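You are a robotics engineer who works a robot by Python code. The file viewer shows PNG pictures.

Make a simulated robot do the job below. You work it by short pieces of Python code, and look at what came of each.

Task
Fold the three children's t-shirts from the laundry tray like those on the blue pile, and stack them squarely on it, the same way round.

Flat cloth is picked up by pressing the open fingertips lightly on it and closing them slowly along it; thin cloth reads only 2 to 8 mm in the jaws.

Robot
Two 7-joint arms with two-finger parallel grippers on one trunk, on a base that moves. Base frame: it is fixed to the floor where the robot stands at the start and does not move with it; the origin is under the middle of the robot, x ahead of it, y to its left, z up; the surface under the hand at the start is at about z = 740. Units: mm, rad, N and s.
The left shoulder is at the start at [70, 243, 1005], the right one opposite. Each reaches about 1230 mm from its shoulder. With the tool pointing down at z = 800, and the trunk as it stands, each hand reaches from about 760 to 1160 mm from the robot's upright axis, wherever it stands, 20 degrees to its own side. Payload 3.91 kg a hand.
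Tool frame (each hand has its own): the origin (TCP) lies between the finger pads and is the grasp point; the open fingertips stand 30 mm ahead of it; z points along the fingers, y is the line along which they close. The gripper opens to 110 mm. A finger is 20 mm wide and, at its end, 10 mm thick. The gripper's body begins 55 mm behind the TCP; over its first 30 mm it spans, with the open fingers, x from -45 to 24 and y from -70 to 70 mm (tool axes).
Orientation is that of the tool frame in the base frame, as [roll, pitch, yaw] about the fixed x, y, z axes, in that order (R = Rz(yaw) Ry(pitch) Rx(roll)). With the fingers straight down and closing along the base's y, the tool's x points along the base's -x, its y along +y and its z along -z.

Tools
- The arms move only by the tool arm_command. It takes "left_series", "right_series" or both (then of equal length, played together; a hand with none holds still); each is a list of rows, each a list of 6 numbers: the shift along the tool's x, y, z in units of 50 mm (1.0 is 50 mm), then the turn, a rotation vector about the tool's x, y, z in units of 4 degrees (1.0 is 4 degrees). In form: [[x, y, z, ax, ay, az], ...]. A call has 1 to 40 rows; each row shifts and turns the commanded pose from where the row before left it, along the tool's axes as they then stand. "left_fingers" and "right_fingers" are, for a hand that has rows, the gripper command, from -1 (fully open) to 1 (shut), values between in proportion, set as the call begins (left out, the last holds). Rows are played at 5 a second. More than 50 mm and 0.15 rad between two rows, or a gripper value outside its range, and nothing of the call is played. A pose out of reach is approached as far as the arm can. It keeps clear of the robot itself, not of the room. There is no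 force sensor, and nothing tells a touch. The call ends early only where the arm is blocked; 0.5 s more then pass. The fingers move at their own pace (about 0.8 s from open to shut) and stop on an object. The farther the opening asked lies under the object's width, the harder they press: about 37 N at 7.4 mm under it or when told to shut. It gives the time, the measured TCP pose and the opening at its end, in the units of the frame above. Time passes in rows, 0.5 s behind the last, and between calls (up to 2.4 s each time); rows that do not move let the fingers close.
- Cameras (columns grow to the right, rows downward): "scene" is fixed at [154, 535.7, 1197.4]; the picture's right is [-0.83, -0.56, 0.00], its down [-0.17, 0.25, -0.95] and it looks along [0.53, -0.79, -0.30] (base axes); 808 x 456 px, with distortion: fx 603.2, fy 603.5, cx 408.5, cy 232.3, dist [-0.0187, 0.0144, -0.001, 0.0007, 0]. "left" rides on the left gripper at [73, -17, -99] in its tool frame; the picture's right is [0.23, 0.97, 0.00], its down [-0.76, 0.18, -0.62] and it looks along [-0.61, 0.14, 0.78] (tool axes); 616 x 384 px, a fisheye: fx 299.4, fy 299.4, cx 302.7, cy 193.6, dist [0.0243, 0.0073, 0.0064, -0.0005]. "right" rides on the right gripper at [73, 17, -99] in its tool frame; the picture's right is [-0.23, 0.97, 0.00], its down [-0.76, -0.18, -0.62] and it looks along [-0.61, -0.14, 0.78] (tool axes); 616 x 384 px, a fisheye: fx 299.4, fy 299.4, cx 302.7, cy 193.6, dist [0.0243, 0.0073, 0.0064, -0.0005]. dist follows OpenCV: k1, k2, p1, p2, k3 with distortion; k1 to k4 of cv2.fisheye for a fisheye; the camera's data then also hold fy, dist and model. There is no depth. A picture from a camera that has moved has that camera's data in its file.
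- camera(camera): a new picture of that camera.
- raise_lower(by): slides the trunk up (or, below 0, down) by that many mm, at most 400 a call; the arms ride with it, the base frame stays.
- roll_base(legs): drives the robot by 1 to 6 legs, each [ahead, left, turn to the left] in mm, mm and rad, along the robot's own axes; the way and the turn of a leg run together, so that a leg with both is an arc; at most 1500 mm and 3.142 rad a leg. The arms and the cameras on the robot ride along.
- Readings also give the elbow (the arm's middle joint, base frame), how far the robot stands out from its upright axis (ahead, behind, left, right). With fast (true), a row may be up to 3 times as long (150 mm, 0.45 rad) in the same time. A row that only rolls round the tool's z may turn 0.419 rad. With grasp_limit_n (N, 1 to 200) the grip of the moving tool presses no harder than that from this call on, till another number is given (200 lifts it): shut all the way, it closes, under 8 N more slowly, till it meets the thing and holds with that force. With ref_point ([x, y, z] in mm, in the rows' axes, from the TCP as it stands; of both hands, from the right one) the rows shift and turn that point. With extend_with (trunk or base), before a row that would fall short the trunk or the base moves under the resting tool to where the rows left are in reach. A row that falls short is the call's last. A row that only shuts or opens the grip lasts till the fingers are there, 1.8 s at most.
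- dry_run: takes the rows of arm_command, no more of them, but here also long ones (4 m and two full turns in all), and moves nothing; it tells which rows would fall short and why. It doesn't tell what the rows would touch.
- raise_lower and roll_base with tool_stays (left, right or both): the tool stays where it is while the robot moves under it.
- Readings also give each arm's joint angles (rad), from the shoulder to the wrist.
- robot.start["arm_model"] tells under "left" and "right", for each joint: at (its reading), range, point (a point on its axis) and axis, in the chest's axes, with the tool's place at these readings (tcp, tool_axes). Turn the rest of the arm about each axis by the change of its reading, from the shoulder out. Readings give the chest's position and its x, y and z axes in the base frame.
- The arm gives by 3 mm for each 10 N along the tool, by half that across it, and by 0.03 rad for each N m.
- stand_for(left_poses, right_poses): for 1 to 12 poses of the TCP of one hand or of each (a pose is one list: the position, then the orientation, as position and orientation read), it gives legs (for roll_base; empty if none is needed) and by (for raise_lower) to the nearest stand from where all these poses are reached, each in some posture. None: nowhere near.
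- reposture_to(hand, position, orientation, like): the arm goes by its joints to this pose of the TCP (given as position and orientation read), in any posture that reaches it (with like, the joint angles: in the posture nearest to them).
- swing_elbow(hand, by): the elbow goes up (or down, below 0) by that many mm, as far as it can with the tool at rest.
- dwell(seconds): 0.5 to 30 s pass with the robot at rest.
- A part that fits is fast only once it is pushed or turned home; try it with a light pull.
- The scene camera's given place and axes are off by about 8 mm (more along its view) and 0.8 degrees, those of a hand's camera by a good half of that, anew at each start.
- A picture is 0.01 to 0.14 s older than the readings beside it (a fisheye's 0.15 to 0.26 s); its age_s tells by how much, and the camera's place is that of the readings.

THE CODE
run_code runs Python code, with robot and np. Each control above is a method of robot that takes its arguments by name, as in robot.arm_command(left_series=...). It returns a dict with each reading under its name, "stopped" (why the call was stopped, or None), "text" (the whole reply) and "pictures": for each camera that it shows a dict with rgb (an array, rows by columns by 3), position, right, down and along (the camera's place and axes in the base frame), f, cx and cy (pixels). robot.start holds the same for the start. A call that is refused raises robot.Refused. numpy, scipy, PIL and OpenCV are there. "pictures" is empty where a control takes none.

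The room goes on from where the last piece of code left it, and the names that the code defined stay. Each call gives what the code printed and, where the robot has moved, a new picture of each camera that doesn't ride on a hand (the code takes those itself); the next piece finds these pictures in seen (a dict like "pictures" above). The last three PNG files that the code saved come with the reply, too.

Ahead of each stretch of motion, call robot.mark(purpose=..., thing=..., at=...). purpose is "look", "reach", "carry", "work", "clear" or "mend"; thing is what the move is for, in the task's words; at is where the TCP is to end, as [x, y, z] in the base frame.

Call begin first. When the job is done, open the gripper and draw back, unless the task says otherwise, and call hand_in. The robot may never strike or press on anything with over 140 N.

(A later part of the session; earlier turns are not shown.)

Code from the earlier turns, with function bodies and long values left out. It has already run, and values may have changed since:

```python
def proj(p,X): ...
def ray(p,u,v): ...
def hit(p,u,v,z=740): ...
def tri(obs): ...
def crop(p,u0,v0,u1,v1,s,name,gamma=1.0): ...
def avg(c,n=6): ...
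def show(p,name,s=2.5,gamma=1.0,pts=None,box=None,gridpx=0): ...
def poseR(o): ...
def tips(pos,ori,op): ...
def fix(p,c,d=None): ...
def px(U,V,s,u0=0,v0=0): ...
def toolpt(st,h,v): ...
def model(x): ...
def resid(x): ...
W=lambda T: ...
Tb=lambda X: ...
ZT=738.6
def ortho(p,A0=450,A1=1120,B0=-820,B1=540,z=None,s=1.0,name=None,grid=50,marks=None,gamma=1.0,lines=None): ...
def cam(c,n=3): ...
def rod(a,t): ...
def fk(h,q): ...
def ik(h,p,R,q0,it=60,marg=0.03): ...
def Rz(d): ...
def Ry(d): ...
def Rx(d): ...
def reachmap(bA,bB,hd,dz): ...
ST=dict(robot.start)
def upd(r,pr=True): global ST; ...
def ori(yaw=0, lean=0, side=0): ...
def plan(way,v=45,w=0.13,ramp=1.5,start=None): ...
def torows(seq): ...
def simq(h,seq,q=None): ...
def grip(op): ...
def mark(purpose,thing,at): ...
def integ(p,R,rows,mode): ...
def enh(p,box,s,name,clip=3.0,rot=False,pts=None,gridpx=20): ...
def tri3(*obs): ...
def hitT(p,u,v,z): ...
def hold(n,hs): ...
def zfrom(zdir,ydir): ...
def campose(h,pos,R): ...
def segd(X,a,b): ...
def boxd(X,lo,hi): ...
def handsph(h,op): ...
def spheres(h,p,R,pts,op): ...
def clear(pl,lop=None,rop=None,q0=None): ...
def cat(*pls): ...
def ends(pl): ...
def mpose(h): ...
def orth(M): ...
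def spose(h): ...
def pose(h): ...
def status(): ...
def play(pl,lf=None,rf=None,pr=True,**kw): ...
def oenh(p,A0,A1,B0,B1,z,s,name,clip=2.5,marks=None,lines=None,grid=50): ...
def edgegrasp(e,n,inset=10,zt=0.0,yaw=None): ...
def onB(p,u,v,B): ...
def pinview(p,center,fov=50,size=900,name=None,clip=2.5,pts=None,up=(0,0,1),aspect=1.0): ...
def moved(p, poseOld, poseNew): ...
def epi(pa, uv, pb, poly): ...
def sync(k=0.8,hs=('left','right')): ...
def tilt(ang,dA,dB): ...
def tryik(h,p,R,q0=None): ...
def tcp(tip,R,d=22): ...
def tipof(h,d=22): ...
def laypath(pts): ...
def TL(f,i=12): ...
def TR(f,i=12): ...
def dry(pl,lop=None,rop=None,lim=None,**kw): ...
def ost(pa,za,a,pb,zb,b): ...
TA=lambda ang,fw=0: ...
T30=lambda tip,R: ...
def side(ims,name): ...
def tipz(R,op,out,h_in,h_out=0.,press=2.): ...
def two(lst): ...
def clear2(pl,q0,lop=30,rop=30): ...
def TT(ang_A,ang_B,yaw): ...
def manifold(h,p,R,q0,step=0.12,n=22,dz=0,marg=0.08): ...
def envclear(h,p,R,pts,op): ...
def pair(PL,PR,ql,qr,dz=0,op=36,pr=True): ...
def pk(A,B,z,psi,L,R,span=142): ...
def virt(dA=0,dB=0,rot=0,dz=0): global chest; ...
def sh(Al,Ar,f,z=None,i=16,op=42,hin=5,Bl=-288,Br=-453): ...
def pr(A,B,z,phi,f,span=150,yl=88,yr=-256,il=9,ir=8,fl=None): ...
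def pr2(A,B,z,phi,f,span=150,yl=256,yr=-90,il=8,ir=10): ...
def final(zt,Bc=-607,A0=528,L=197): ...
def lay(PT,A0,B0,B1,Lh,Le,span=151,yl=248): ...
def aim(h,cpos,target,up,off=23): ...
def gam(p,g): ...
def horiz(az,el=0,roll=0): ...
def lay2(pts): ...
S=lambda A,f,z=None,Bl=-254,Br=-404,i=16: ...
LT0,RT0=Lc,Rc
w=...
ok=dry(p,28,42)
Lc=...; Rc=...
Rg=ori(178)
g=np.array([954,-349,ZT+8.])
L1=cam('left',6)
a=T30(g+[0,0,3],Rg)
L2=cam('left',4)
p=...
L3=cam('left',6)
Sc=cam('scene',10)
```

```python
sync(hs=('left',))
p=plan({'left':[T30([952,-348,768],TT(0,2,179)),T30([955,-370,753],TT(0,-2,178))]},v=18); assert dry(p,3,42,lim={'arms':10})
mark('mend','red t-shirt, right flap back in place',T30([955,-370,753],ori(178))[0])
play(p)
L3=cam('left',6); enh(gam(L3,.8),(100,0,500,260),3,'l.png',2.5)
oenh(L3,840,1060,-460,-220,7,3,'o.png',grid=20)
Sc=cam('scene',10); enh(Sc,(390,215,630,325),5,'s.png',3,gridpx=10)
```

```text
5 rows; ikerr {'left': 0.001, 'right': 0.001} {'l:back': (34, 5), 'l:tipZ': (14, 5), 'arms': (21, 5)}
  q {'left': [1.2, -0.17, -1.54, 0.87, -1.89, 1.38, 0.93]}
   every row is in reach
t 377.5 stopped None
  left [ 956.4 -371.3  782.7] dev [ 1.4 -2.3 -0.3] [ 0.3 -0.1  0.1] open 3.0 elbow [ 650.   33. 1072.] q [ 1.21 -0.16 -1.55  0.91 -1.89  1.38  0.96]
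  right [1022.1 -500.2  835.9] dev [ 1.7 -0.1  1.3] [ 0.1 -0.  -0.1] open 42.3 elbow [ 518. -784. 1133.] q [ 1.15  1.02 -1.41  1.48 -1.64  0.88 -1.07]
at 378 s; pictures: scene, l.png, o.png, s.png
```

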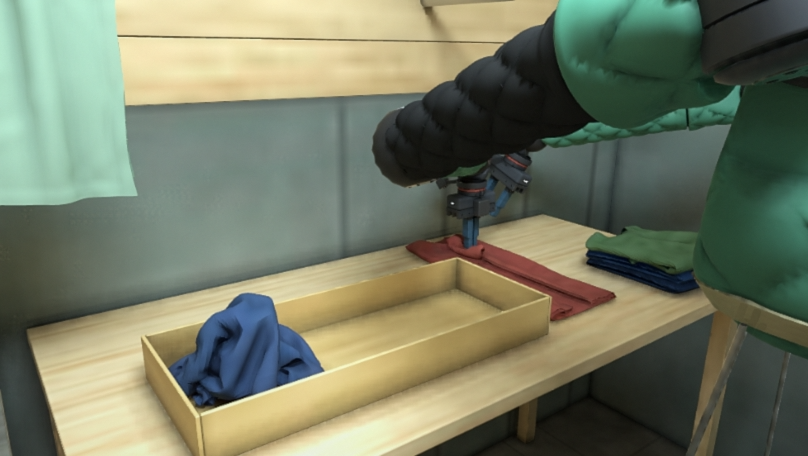

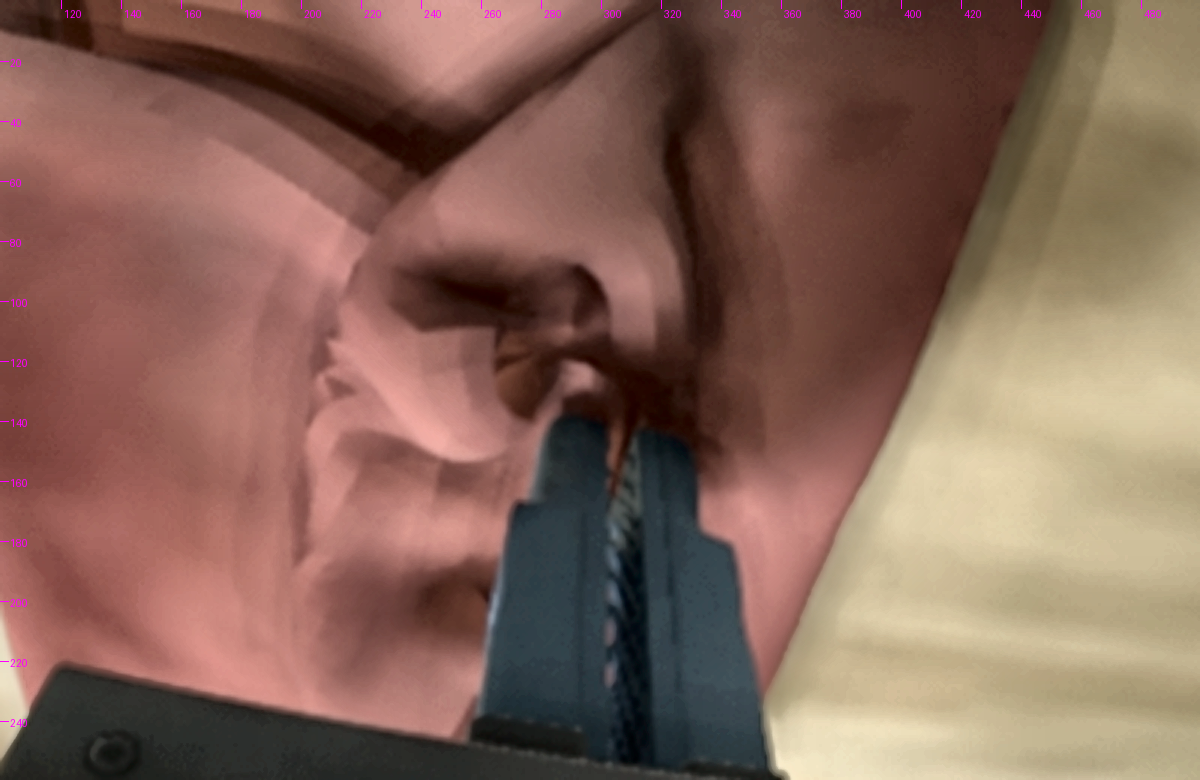

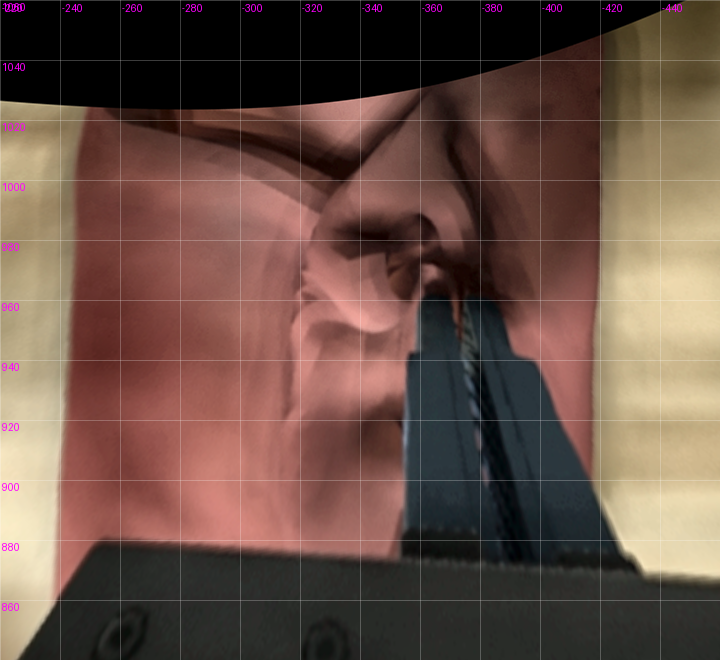

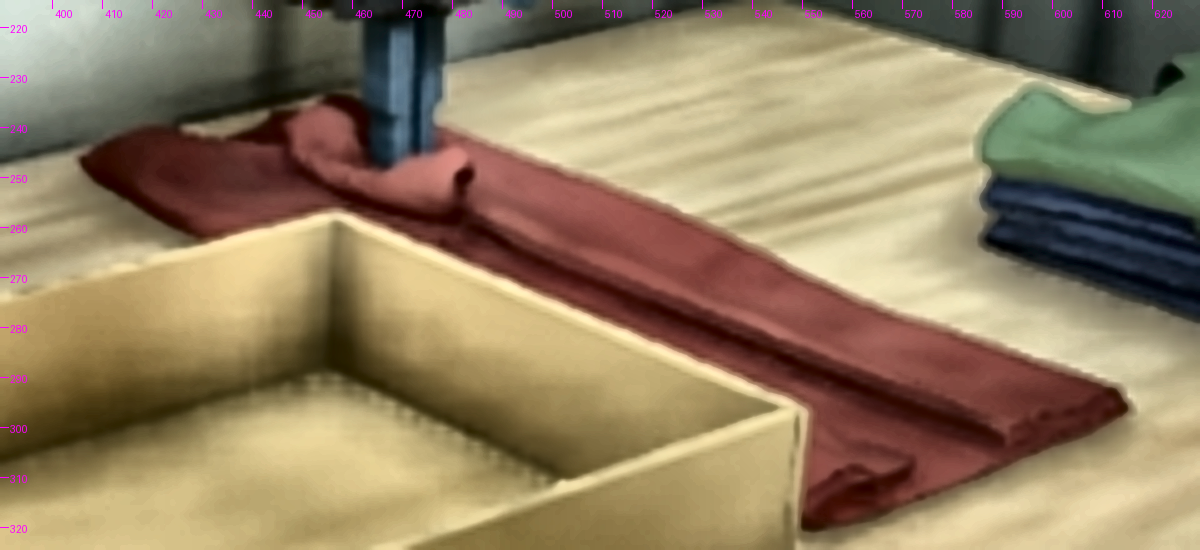

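```python
sync(hs=('left',))
p=cat(hold(2,['left']),plan({'left':[T30([958,-362,790],TT(0,-2,178))]},v=20)); assert dry(p,24,42,lim={'arms':10})
play(p,lf=24)
L4=cam('left',8); enh(gam(L4,.8),(160,0,460,240),4,'l.png',2.5)
oenh(L4,840,1060,-460,-220,14,3.5,'o.png',grid=20)
Sc=cam('scene',10); enh(Sc,(390,215,510,275),10,'s.png',3,gridpx=10)
```

```text
6 rows; ikerr {'left': 0.0, 'right': 0.001} {'l:back': (31, 6), 'l:tipZ': (13, 1), 'arms': (19, 1)}
  q {'left': [1.24, -0.14, -1.53, 0.93, -1.87, 1.41, 0.95]}
   every row is in reach
t 379.5 stopped None
  left [ 958.1 -360.5  819.7] dev [ 0.1  0.4 -0.3] [ 0.  -0.4  0. ] open 24.3 elbow [ 657.   50. 1087.] q [ 1.25 -0.12 -1.53  0.98 -1.88  1.42  0.99]
  right [1022.1 -500.5  835.7] dev [ 1.7 -0.4  1.1] [ 0.1 -0.  -0.1] open 42.3 elbow [ 517. -785. 1132.] q [ 1.15  1.02 -1.41  1.48 -1.63  0.88 -1.08]
at 380 s; pictures: scene, l.png, o.png, s.png
```

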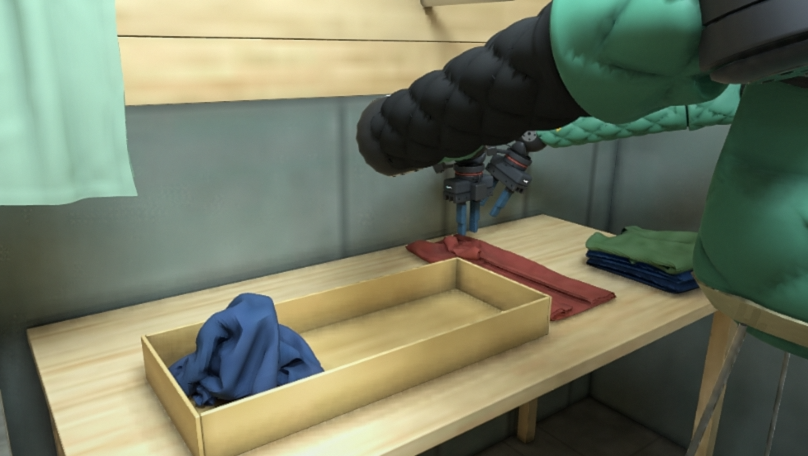

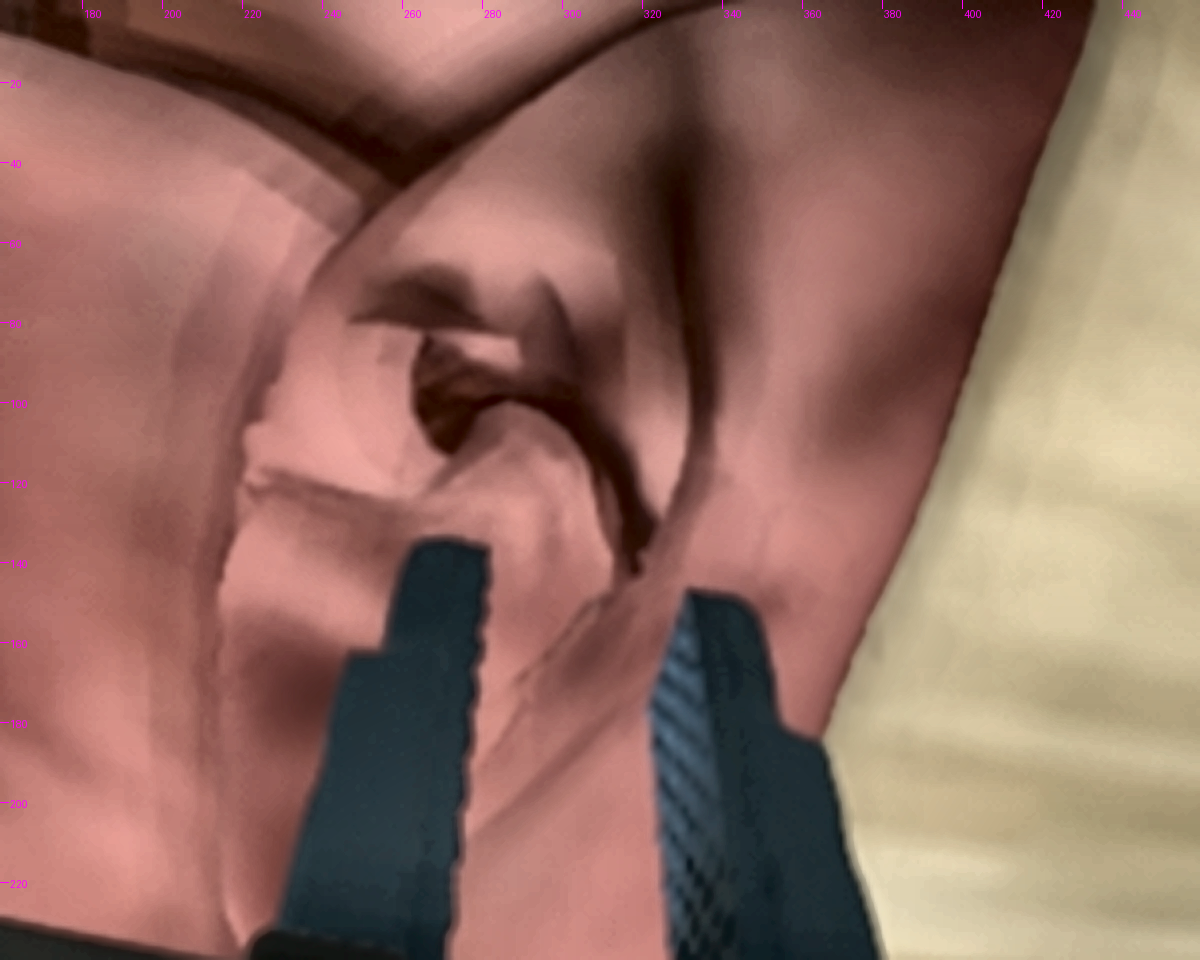

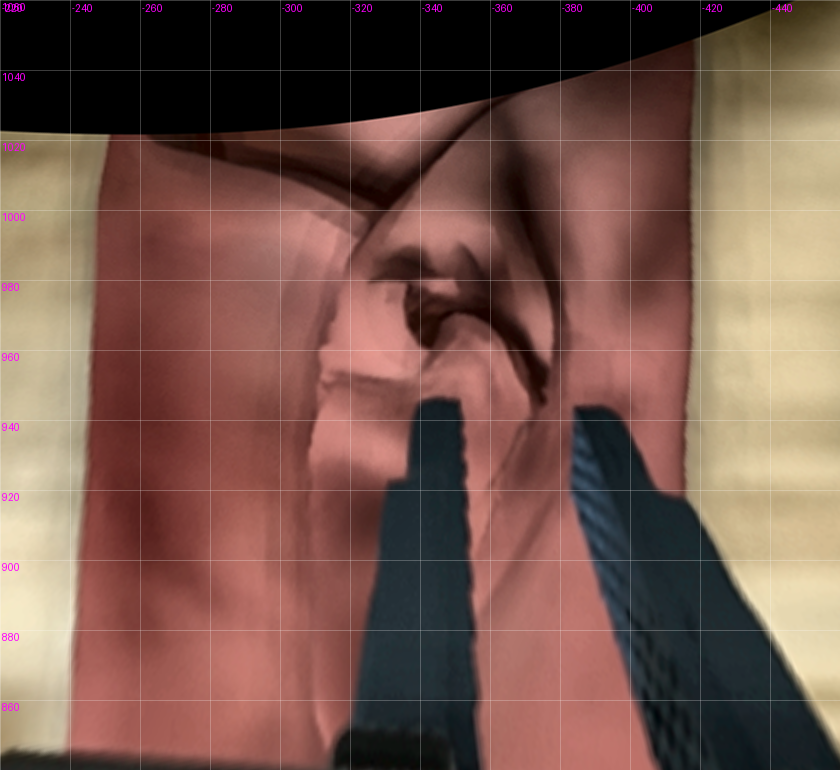

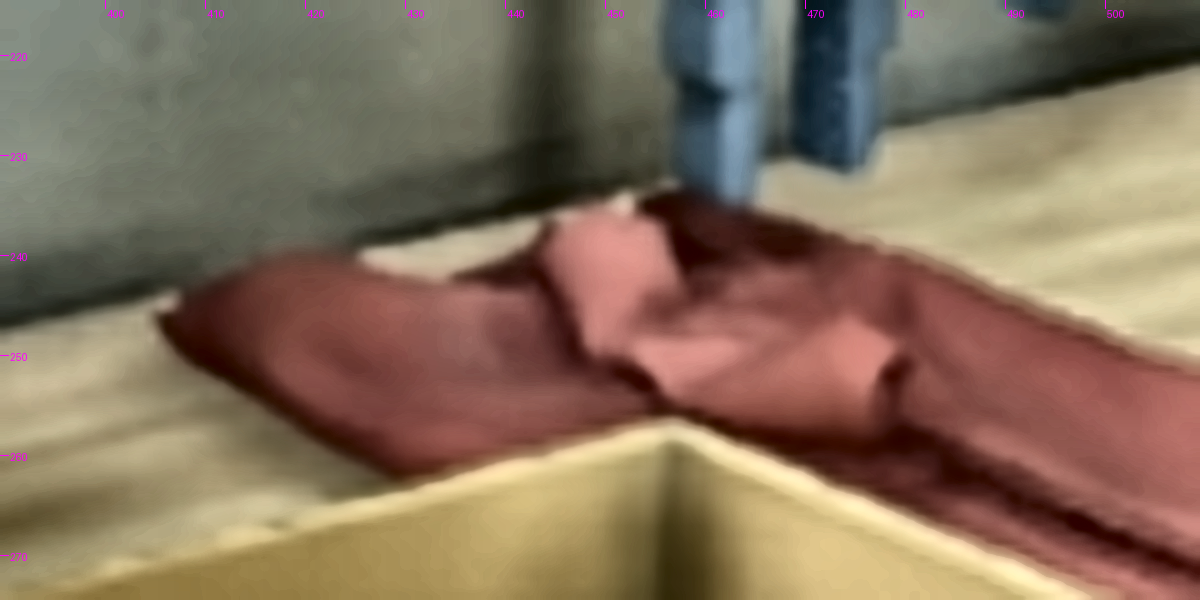

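```python
sync(hs=('left',))
Rg=ori(178); g=np.array([945,-347,ZT+14.])
p=plan({'left':[T30([947,-349,770],Rg),T30(g,Rg)]},v=[18,12]); assert dry(p,24,42,lim={'arms':10})
mark('mend','red t-shirt, doubled-back cuff of the right sleeve',T30(g,Rg)[0])
play(p)
L1=cam('left',6); enh(gam(L1,.8),(200,40,400,240),4,'l.png',2.5)
Sc=cam('scene',10); enh(Sc,(390,215,510,275),10,'s.png',3,gridpx=10)
```

```text
5 rows; ikerr {'left': 0.001, 'right': 0.001} {'l:back': (35, 1), 'l:tipZ': (14, 5), 'arms': (31, 1)}
  q {'left': [1.21, -0.12, -1.56, 0.95, -1.89, 1.4, 0.97]}
   every row is in reach
t 380.9 stopped None
  left [ 945.2 -347.5  782. ] dev [ 0.2 -0.5 -0.6] [-0.1  0.2  0.2] open 24.3 elbow [ 655.   60. 1072.] q [ 1.22 -0.11 -1.57  0.99 -1.9   1.41  1.  ]
  right [1022.1 -500.3  835.8] dev [ 1.6 -0.2  1.2] [ 0.1 -0.  -0.1] open 42.3 elbow [ 517. -785. 1132.] q [ 1.15  1.02 -1.41  1.48 -1.63  0.88 -1.08]
at 381 s; pictures: scene, l.png, s.png
```

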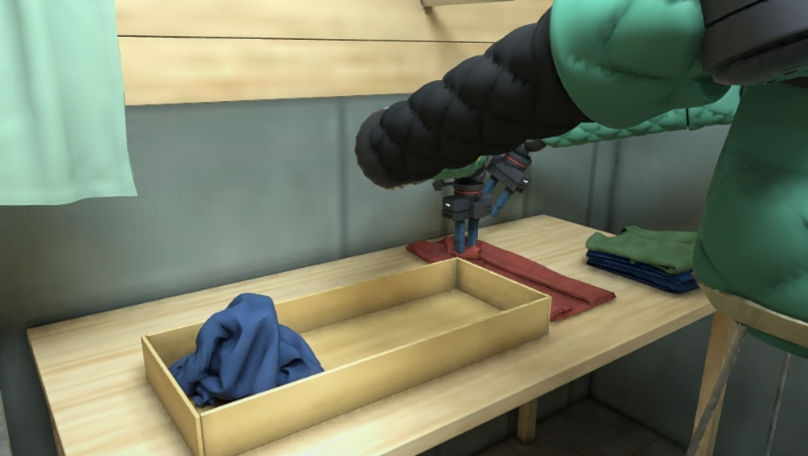

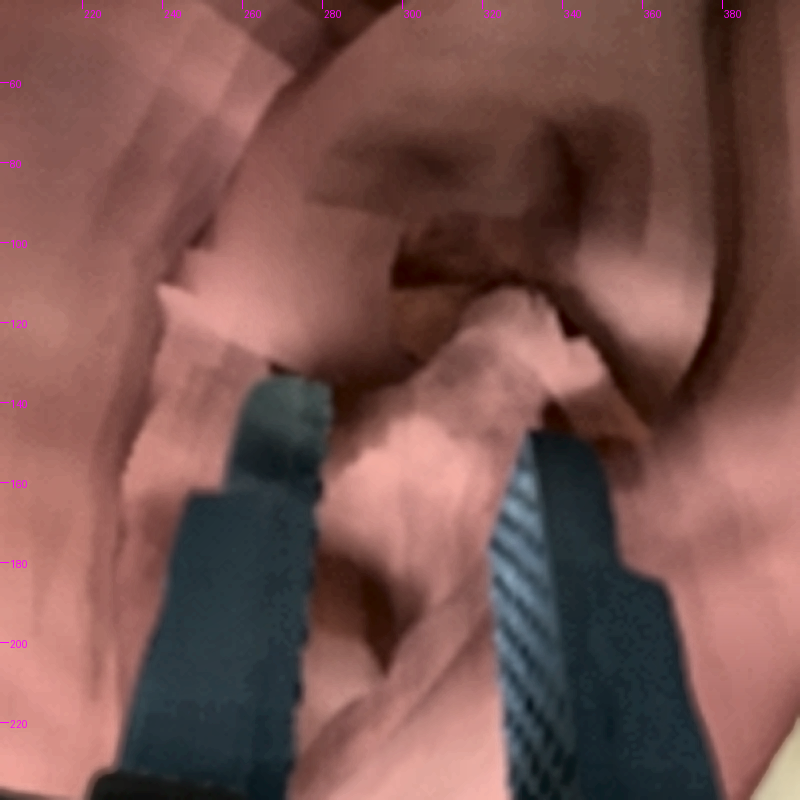

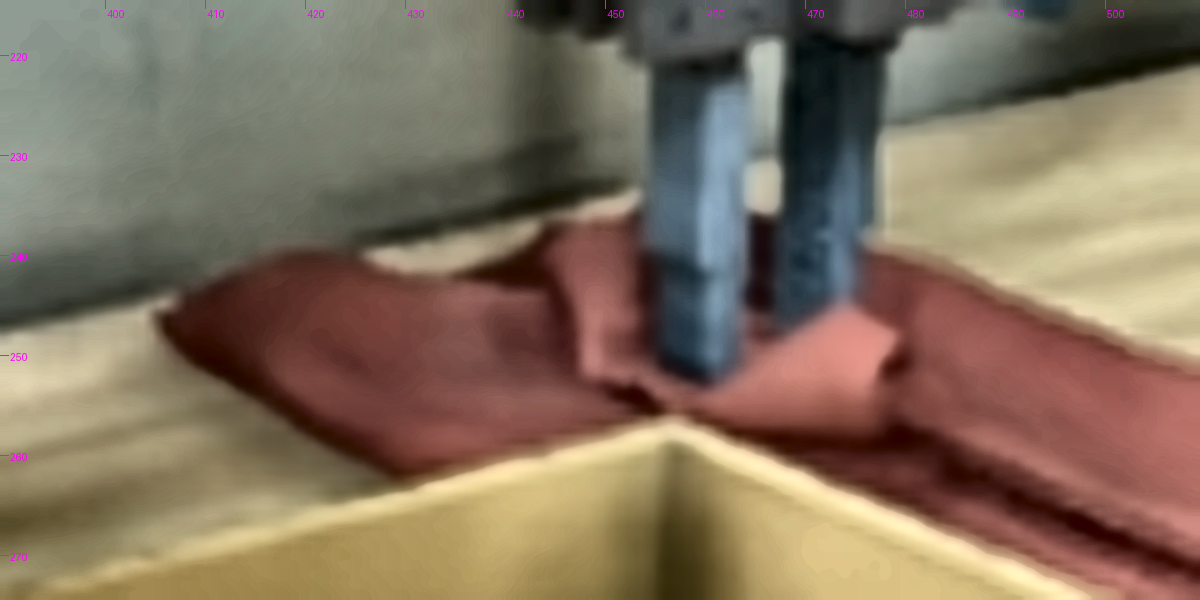

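```python
play(hold(2,['left']),lf=0)
L2=cam('left',4)
if ST['left_opening']>1.0:
    p=plan({'left':[T30([944,-334,772],TT(0,3,178))]},v=14); assert dry(p,3,42); play(p)
L3=cam('left',6)
side([enh(gam(L2,.8),(200,40,400,240),3,None,2.5),enh(gam(L3,.8),(150,0,450,240),2.5,None,2.5)],'l.png')
Sc=cam('scene',10); enh(Sc,(390,215,510,275),10,'s.png',3,gridpx=10)
```

```text
t 382.0 stopped None
  left [ 945.1 -347.4  781.9] dev [ 0.1 -0.4 -0.7] [-0.2  0.1 -0. ] open 2.0 elbow [ 651.   59. 1070.] q [ 1.22 -0.11 -1.57  0.99 -1.9   1.41  1.  ]
  right [1022.2 -500.4  835.7] dev [ 1.7 -0.3  1.1] [ 0.1 -0.  -0.1] open 42.3 elbow [ 517. -785. 1132.] q [ 1.15  1.02 -1.41  1.48 -1.63  0.88 -1.08]
4 rows; ikerr {'left': 0.001, 'right': 0.001} {'l:back': (44, 1), 'l:tipZ': (17, 1), 'arms': (39, 1)}
  q {'left': [1.24, -0.11, -1.58, 0.99, -1.89, 1.46, 0.99]}
   every row is in reach
t 383.1 stopped None
  left [ 944.  -335.2  800.7] dev [ 0.   0.4 -1.3] [-0.1  0.1 -0. ] open 2.0 elbow [ 658.   67. 1082.] q [ 1.25 -0.09 -1.58  1.03 -1.89  1.46  1.02]
  right [1022.1 -500.5  835.8] dev [ 1.7 -0.4  1.2] [ 0.1 -0.  -0.1] open 42.3 elbow [ 517. -785. 1132.] q [ 1.15  1.02 -1.41  1.48 -1.63  0.88 -1.08]
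at 383 s; pictures: scene, l.png, s.png
```

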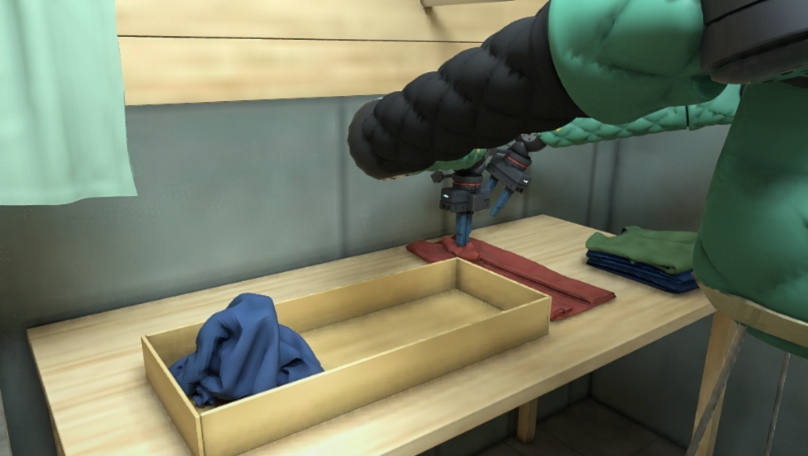

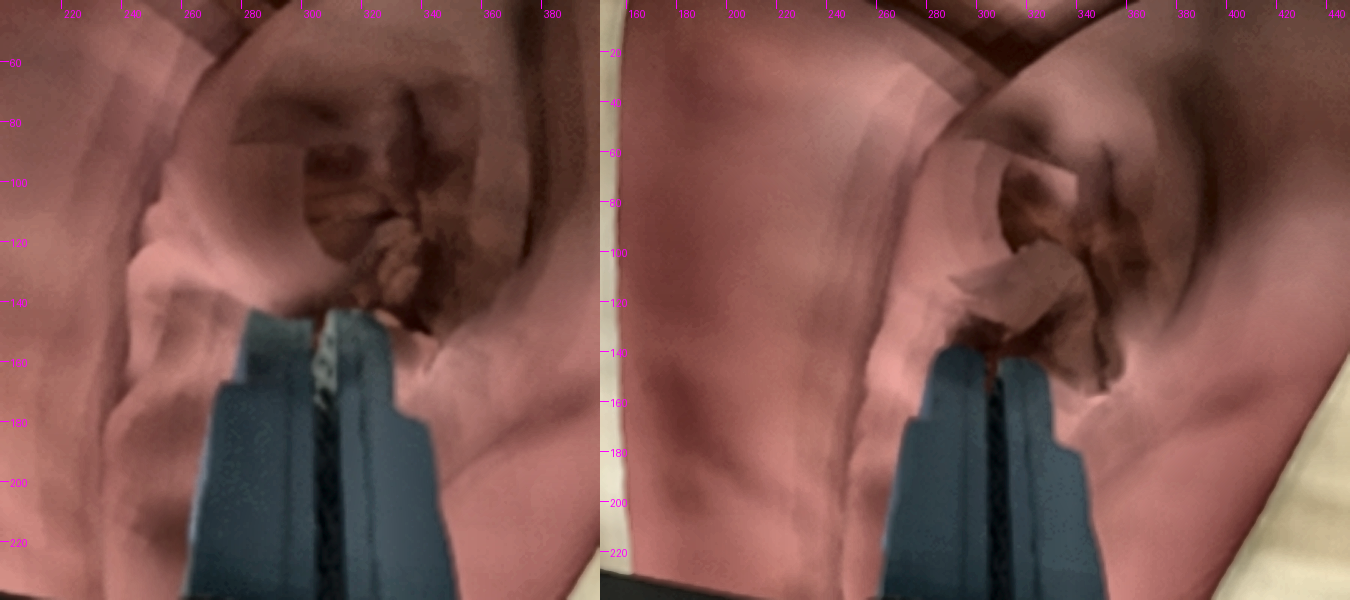

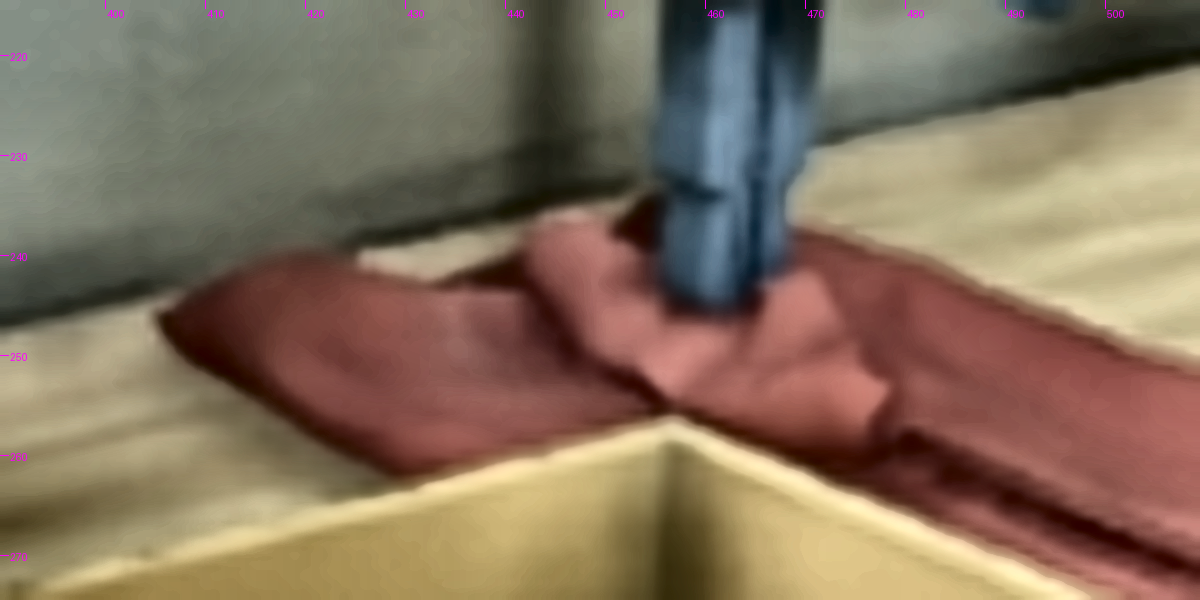

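```python
sync(hs=('left',))
p=plan({'left':[T30([940,-305,785],TT(0,0,178)),T30([932,-280,775],TT(0,-10,178)),T30([929,-274,760],TT(0,-18,178))]},v=18); assert dry(p,3,42)
mark('work','red t-shirt, turn the right cuff out',T30([929,-274,760],TT(0,-18,178))[0])
play(p)
L3=cam('left',6); enh(gam(L3,.8),(100,0,516,260),3,'l.png',2.5)
oenh(L3,840,1060,-460,-200,7,3,'o.png',grid=20)
Sc=cam('scene',10); enh(Sc,(390,215,510,275),10,'s.png',3,gridpx=10)
```

```text
7 rows; ikerr {'left': 0.0, 'right': 0.001} {'l:back': (46, 1), 'l:tipZ': (19, 7), 'arms': (51, 1)}
  q {'left': [1.13, 0.15, -1.44, 1.25, -1.82, 1.22, 0.92]}
   every row is in reach
t 385.0 stopped None
  left [ 930.9 -265.7  791.3] dev [ 1.9 -1.   2.8] [-0.2  0.3 -0.2] open 2.0 elbow [ 628.  201. 1028.] q [ 1.12  0.15 -1.43  1.27 -1.84  1.23  0.93]
  right [1022.1 -500.6  835.7] dev [ 1.6 -0.6  1.1] [ 0.1 -0.  -0.1] open 42.3 elbow [ 518. -786. 1129.] q [ 1.14  1.02 -1.41  1.48 -1.63  0.88 -1.08]
at 385 s; pictures: scene, l.png, o.png, s.png
```

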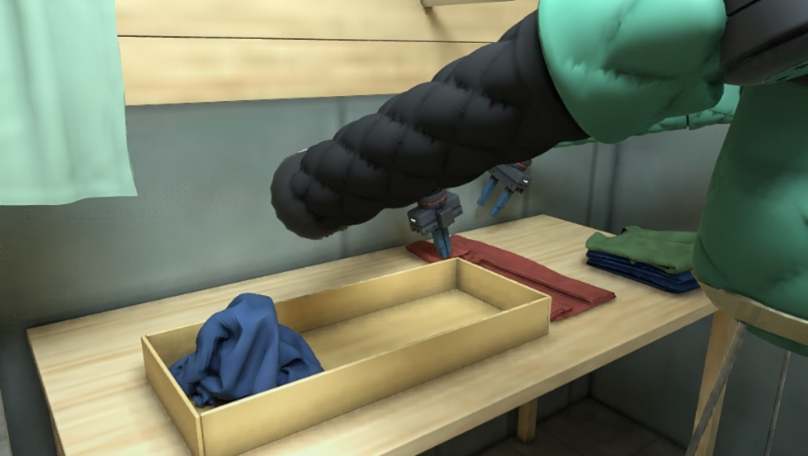

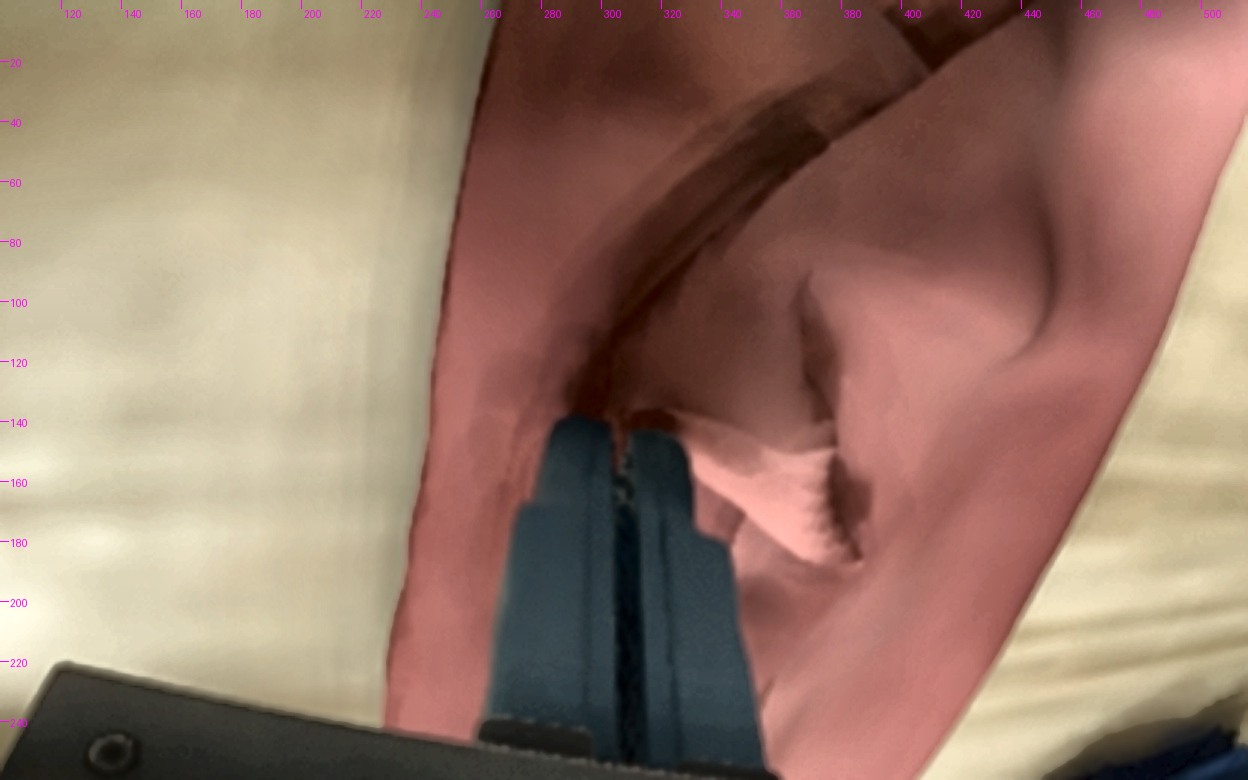

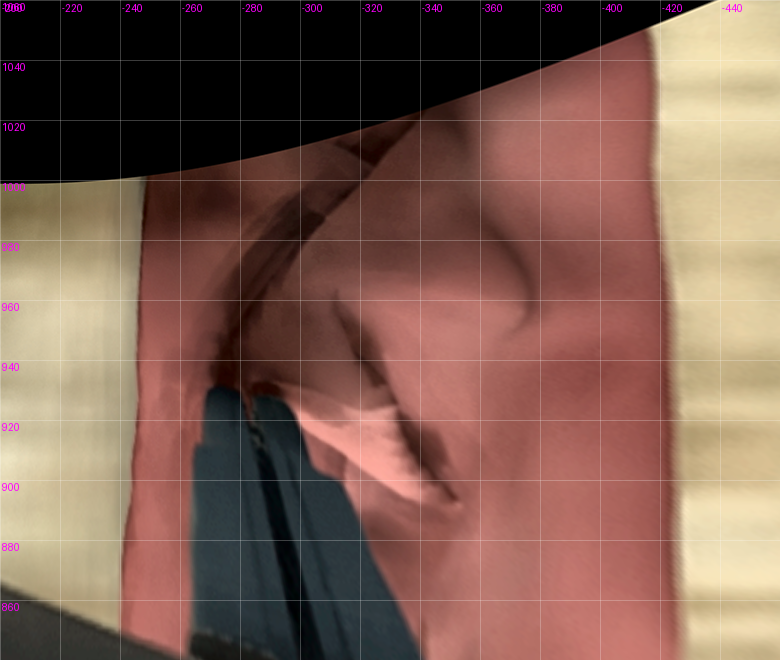

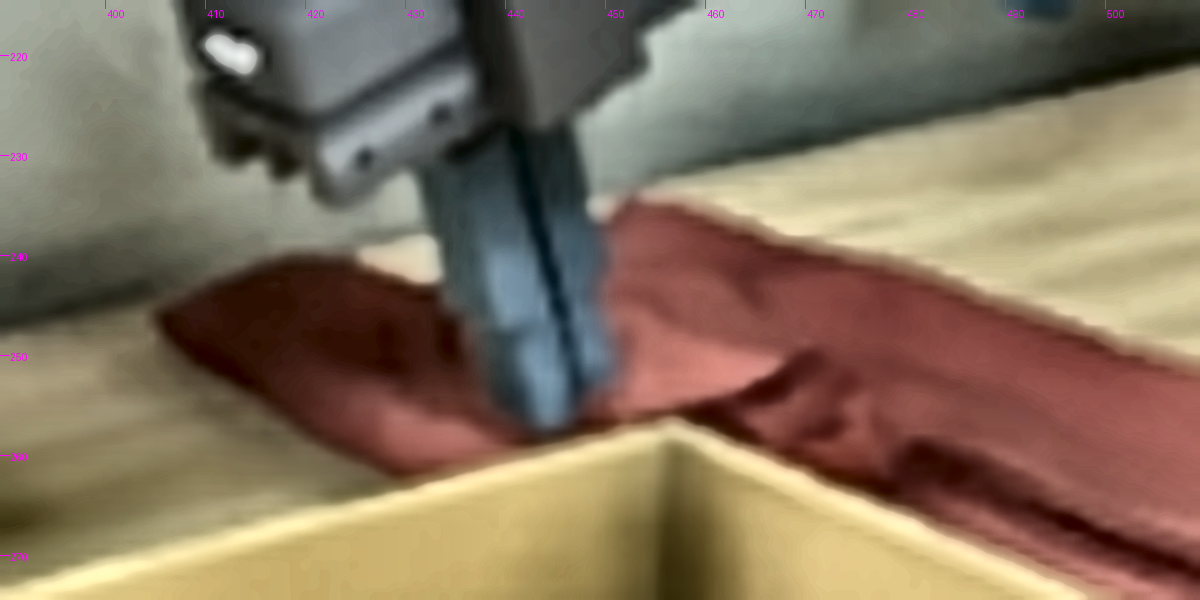

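```python
sync()
S=lambda A,f,z=None,Bl=-258,Br=-405,i=16.5: sh(A,A,f,z,i=i,Bl=Bl,Br=Br)
rp=pose('right')
w={'left':[T30([922,-250,768],TT(0,-18,178)),T30([945,-225,820],TT(5,-16,160)),T30([1005,-235,825],TT(13,-16,115)),S(1040,19,790)[0]],
   'right':[rp,rp,T30([1034,-455,805],TR(19,18)@ori(-90)),S(1040,19,790)[1]]}
pa=cat(hold(2,['left','right']),plan(w,v=[16,36,40,30])); ok=dry(pa,42,42,lim={'arms':10})
if ok:
    mark('reach','red t-shirt, shoulder corners',S(1002,-3)[0][0])
    play(pa,lf=42,rf=42)
    Lc=cam('left',6); Rc=cam('right',6)
    enh(gam(Lc,.8),(200,0,616,280),3,'l.png',2.0,gridpx=20); enh(gam(Rc,.8),(0,0,416,280),3,'r.png',2.0,gridpx=20)
    Sc=cam('scene',10); enh(Sc,(390,215,510,275),10,'s.png',3,gridpx=10)
```

```text
18 rows; ikerr {'left': 0.001, 'right': 0.001} {'l:towel': (100, 8), 'l:back': (19, 18), 'l:tipZ': (14, 1), 'r:back': (19, 18), 'r:tipZ': (41, 18), 'arms': (17, 18)}
  q {'left': [1.26, 0.12, -1.59, 1.15, -1.96, 0.96, -0.56], 'right': [1.16, 0.89, -1.46, 1.46, -1.79, 0.9, -0.9]}
   every row is in reach
t 389.6 stopped None
  left [1027.6 -249.1  817.6] dev [-2.8  0.6  0.4] [ 0.1 -0.3  0. ] open 41.7 elbow [ 653.  196. 1093.] q [ 1.26  0.14 -1.6   1.19 -1.98  0.97 -0.53]
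  right [1028.4 -414.2  819.2] dev [-2.  -0.9  2. ] [ 0.4 -0.  -0. ] open 42.3 elbow [ 560. -748. 1124.] q [ 1.17  0.91 -1.46  1.5  -1.8   0.9  -0.88]
at 390 s; pictures: scene, l.png, r.png, s.png
```

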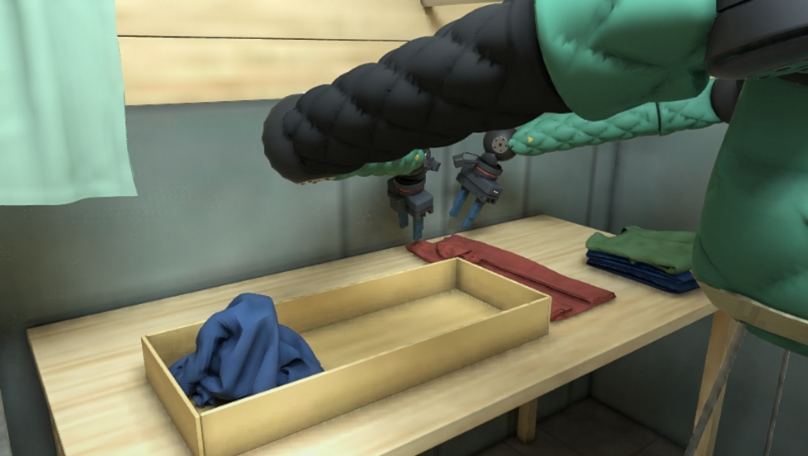

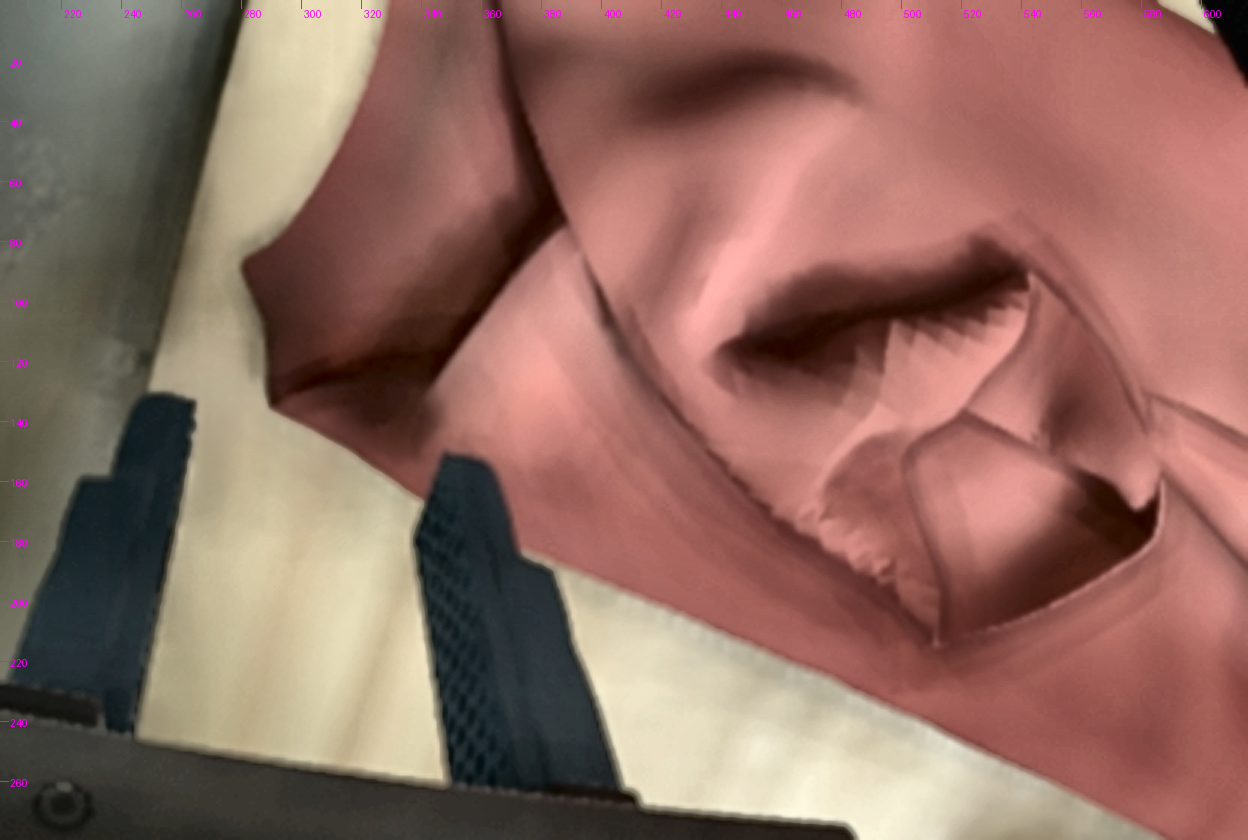

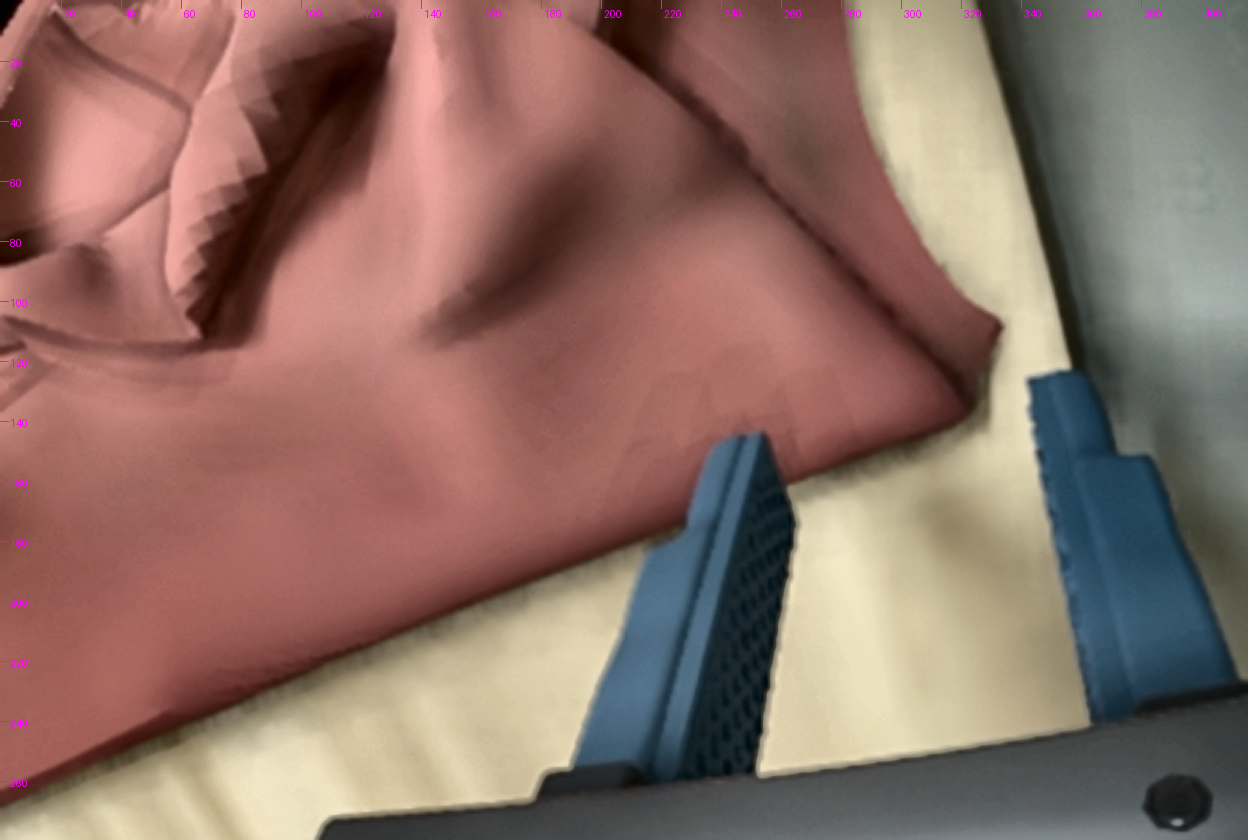

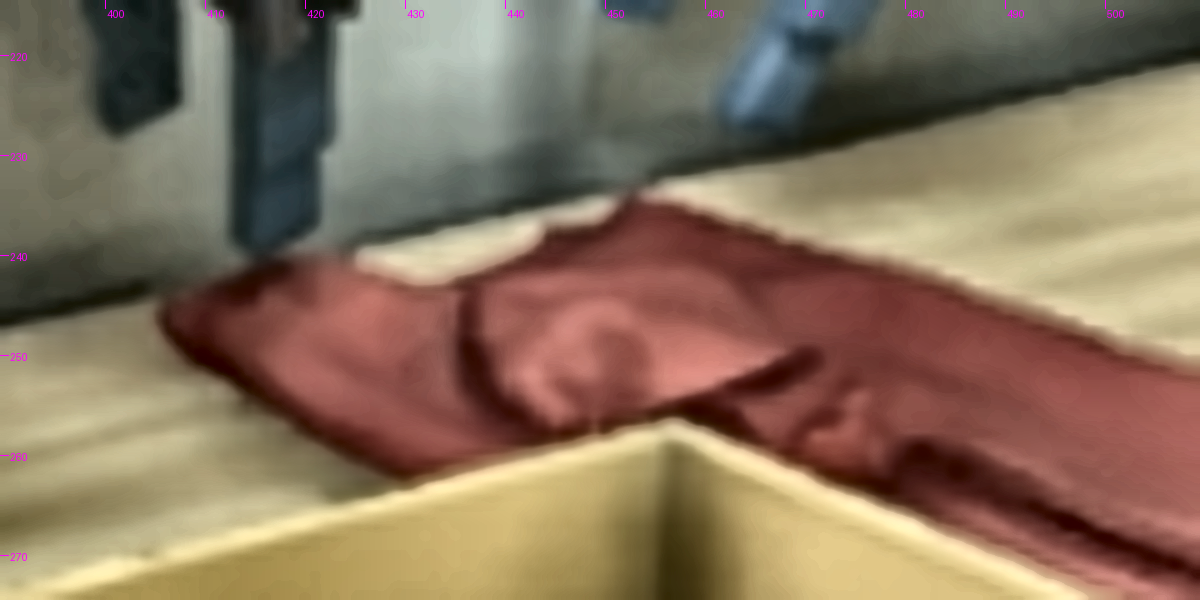

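```python
for z in(5,):
    print(z,'L',[hitT(Lc,u,v,ZT+z).round(0).tolist() for u,v in((290,135),(280,88),(340,165),(386,189),(515,241))])
    print(z,'R',[hitT(Rc,u,v,ZT+z).round(0).tolist() for u,v in((323,137),(333,108),(262,161),(214,177),(101,221))])
sync()
S=lambda A,f,z=None,Bl=-260,Br=-404,i=17.5: sh(A,A+1,f,z,i=i,Bl=Bl,Br=Br)
pb1=plan(two([S(1044,21,768),S(1045,21)]),v=[20,14])
pb2=plan(two([S(1030,13),S(1015,5),S(1001,-3)]),v=13,start=ends(pb1))
pb=cat(pb1,pb2); ok=dry(pb,42,42,lim={'arms':10})
if ok:
    play(pb)
    L1=cam('left',6); R1=cam('right',6)
    side([enh(gam(L1,.8),(180,30,430,240),2.6,None,2.5),enh(gam(R1,.8),(170,30,420,240),2.6,None,2.5)],'l.png')
    Sc=cam('scene',10); enh(Sc,(390,215,630,325),5,'s.png',3,gridpx=10)
```

```text
5 L [[1059.0, -256.0, 744.0], [1074.0, -285.0, 744.0], [1021.0, -247.0, 744.0], [987.0, -242.0, 744.0], [884.0, -240.0, 744.0]]
5 R [[1064.0, -414.0, 744.0], [1076.0, -397.0, 744.0], [1020.0, -417.0, 744.0], [987.0, -416.0, 744.0], [899.0, -417.0, 744.0]]
9 rows; ikerr {'left': 0.001, 'right': 0.001} {'l:back': (18, 4), 'l:tipZ': (1, 9), 'l:bodyZ': (58, 4), 'r:back': (17, 4), 'r:tipZ': (1, 9), 'r:bodyZ': (58, 4), 'arms': (19, 1)}
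  q {'left': [1.2, 0.04, -1.52, 0.93, -1.63, 1.19, -0.83], 'right': [1.16, 0.8, -1.48, 1.28, -1.49, 1.18, -1.09]}
   every row is in reach
t 391.9 stopped None
  left [1003.8 -250.9  773.4] dev [1.2 0.1 1.6] [-0.5 -0.1  0.1] open 41.3 elbow [ 648.  152. 1066.] q [ 1.2   0.06 -1.52  0.97 -1.64  1.19 -0.81]
  right [1004.5 -410.   774. ] dev [1.  3.  2.2] [-0.2 -0.1  0. ] open 42.4 elbow [ 585. -707. 1105.] q [ 1.16  0.82 -1.46  1.31 -1.51  1.18 -1.06]
at 392 s; pictures: scene, l.png, s.png
```

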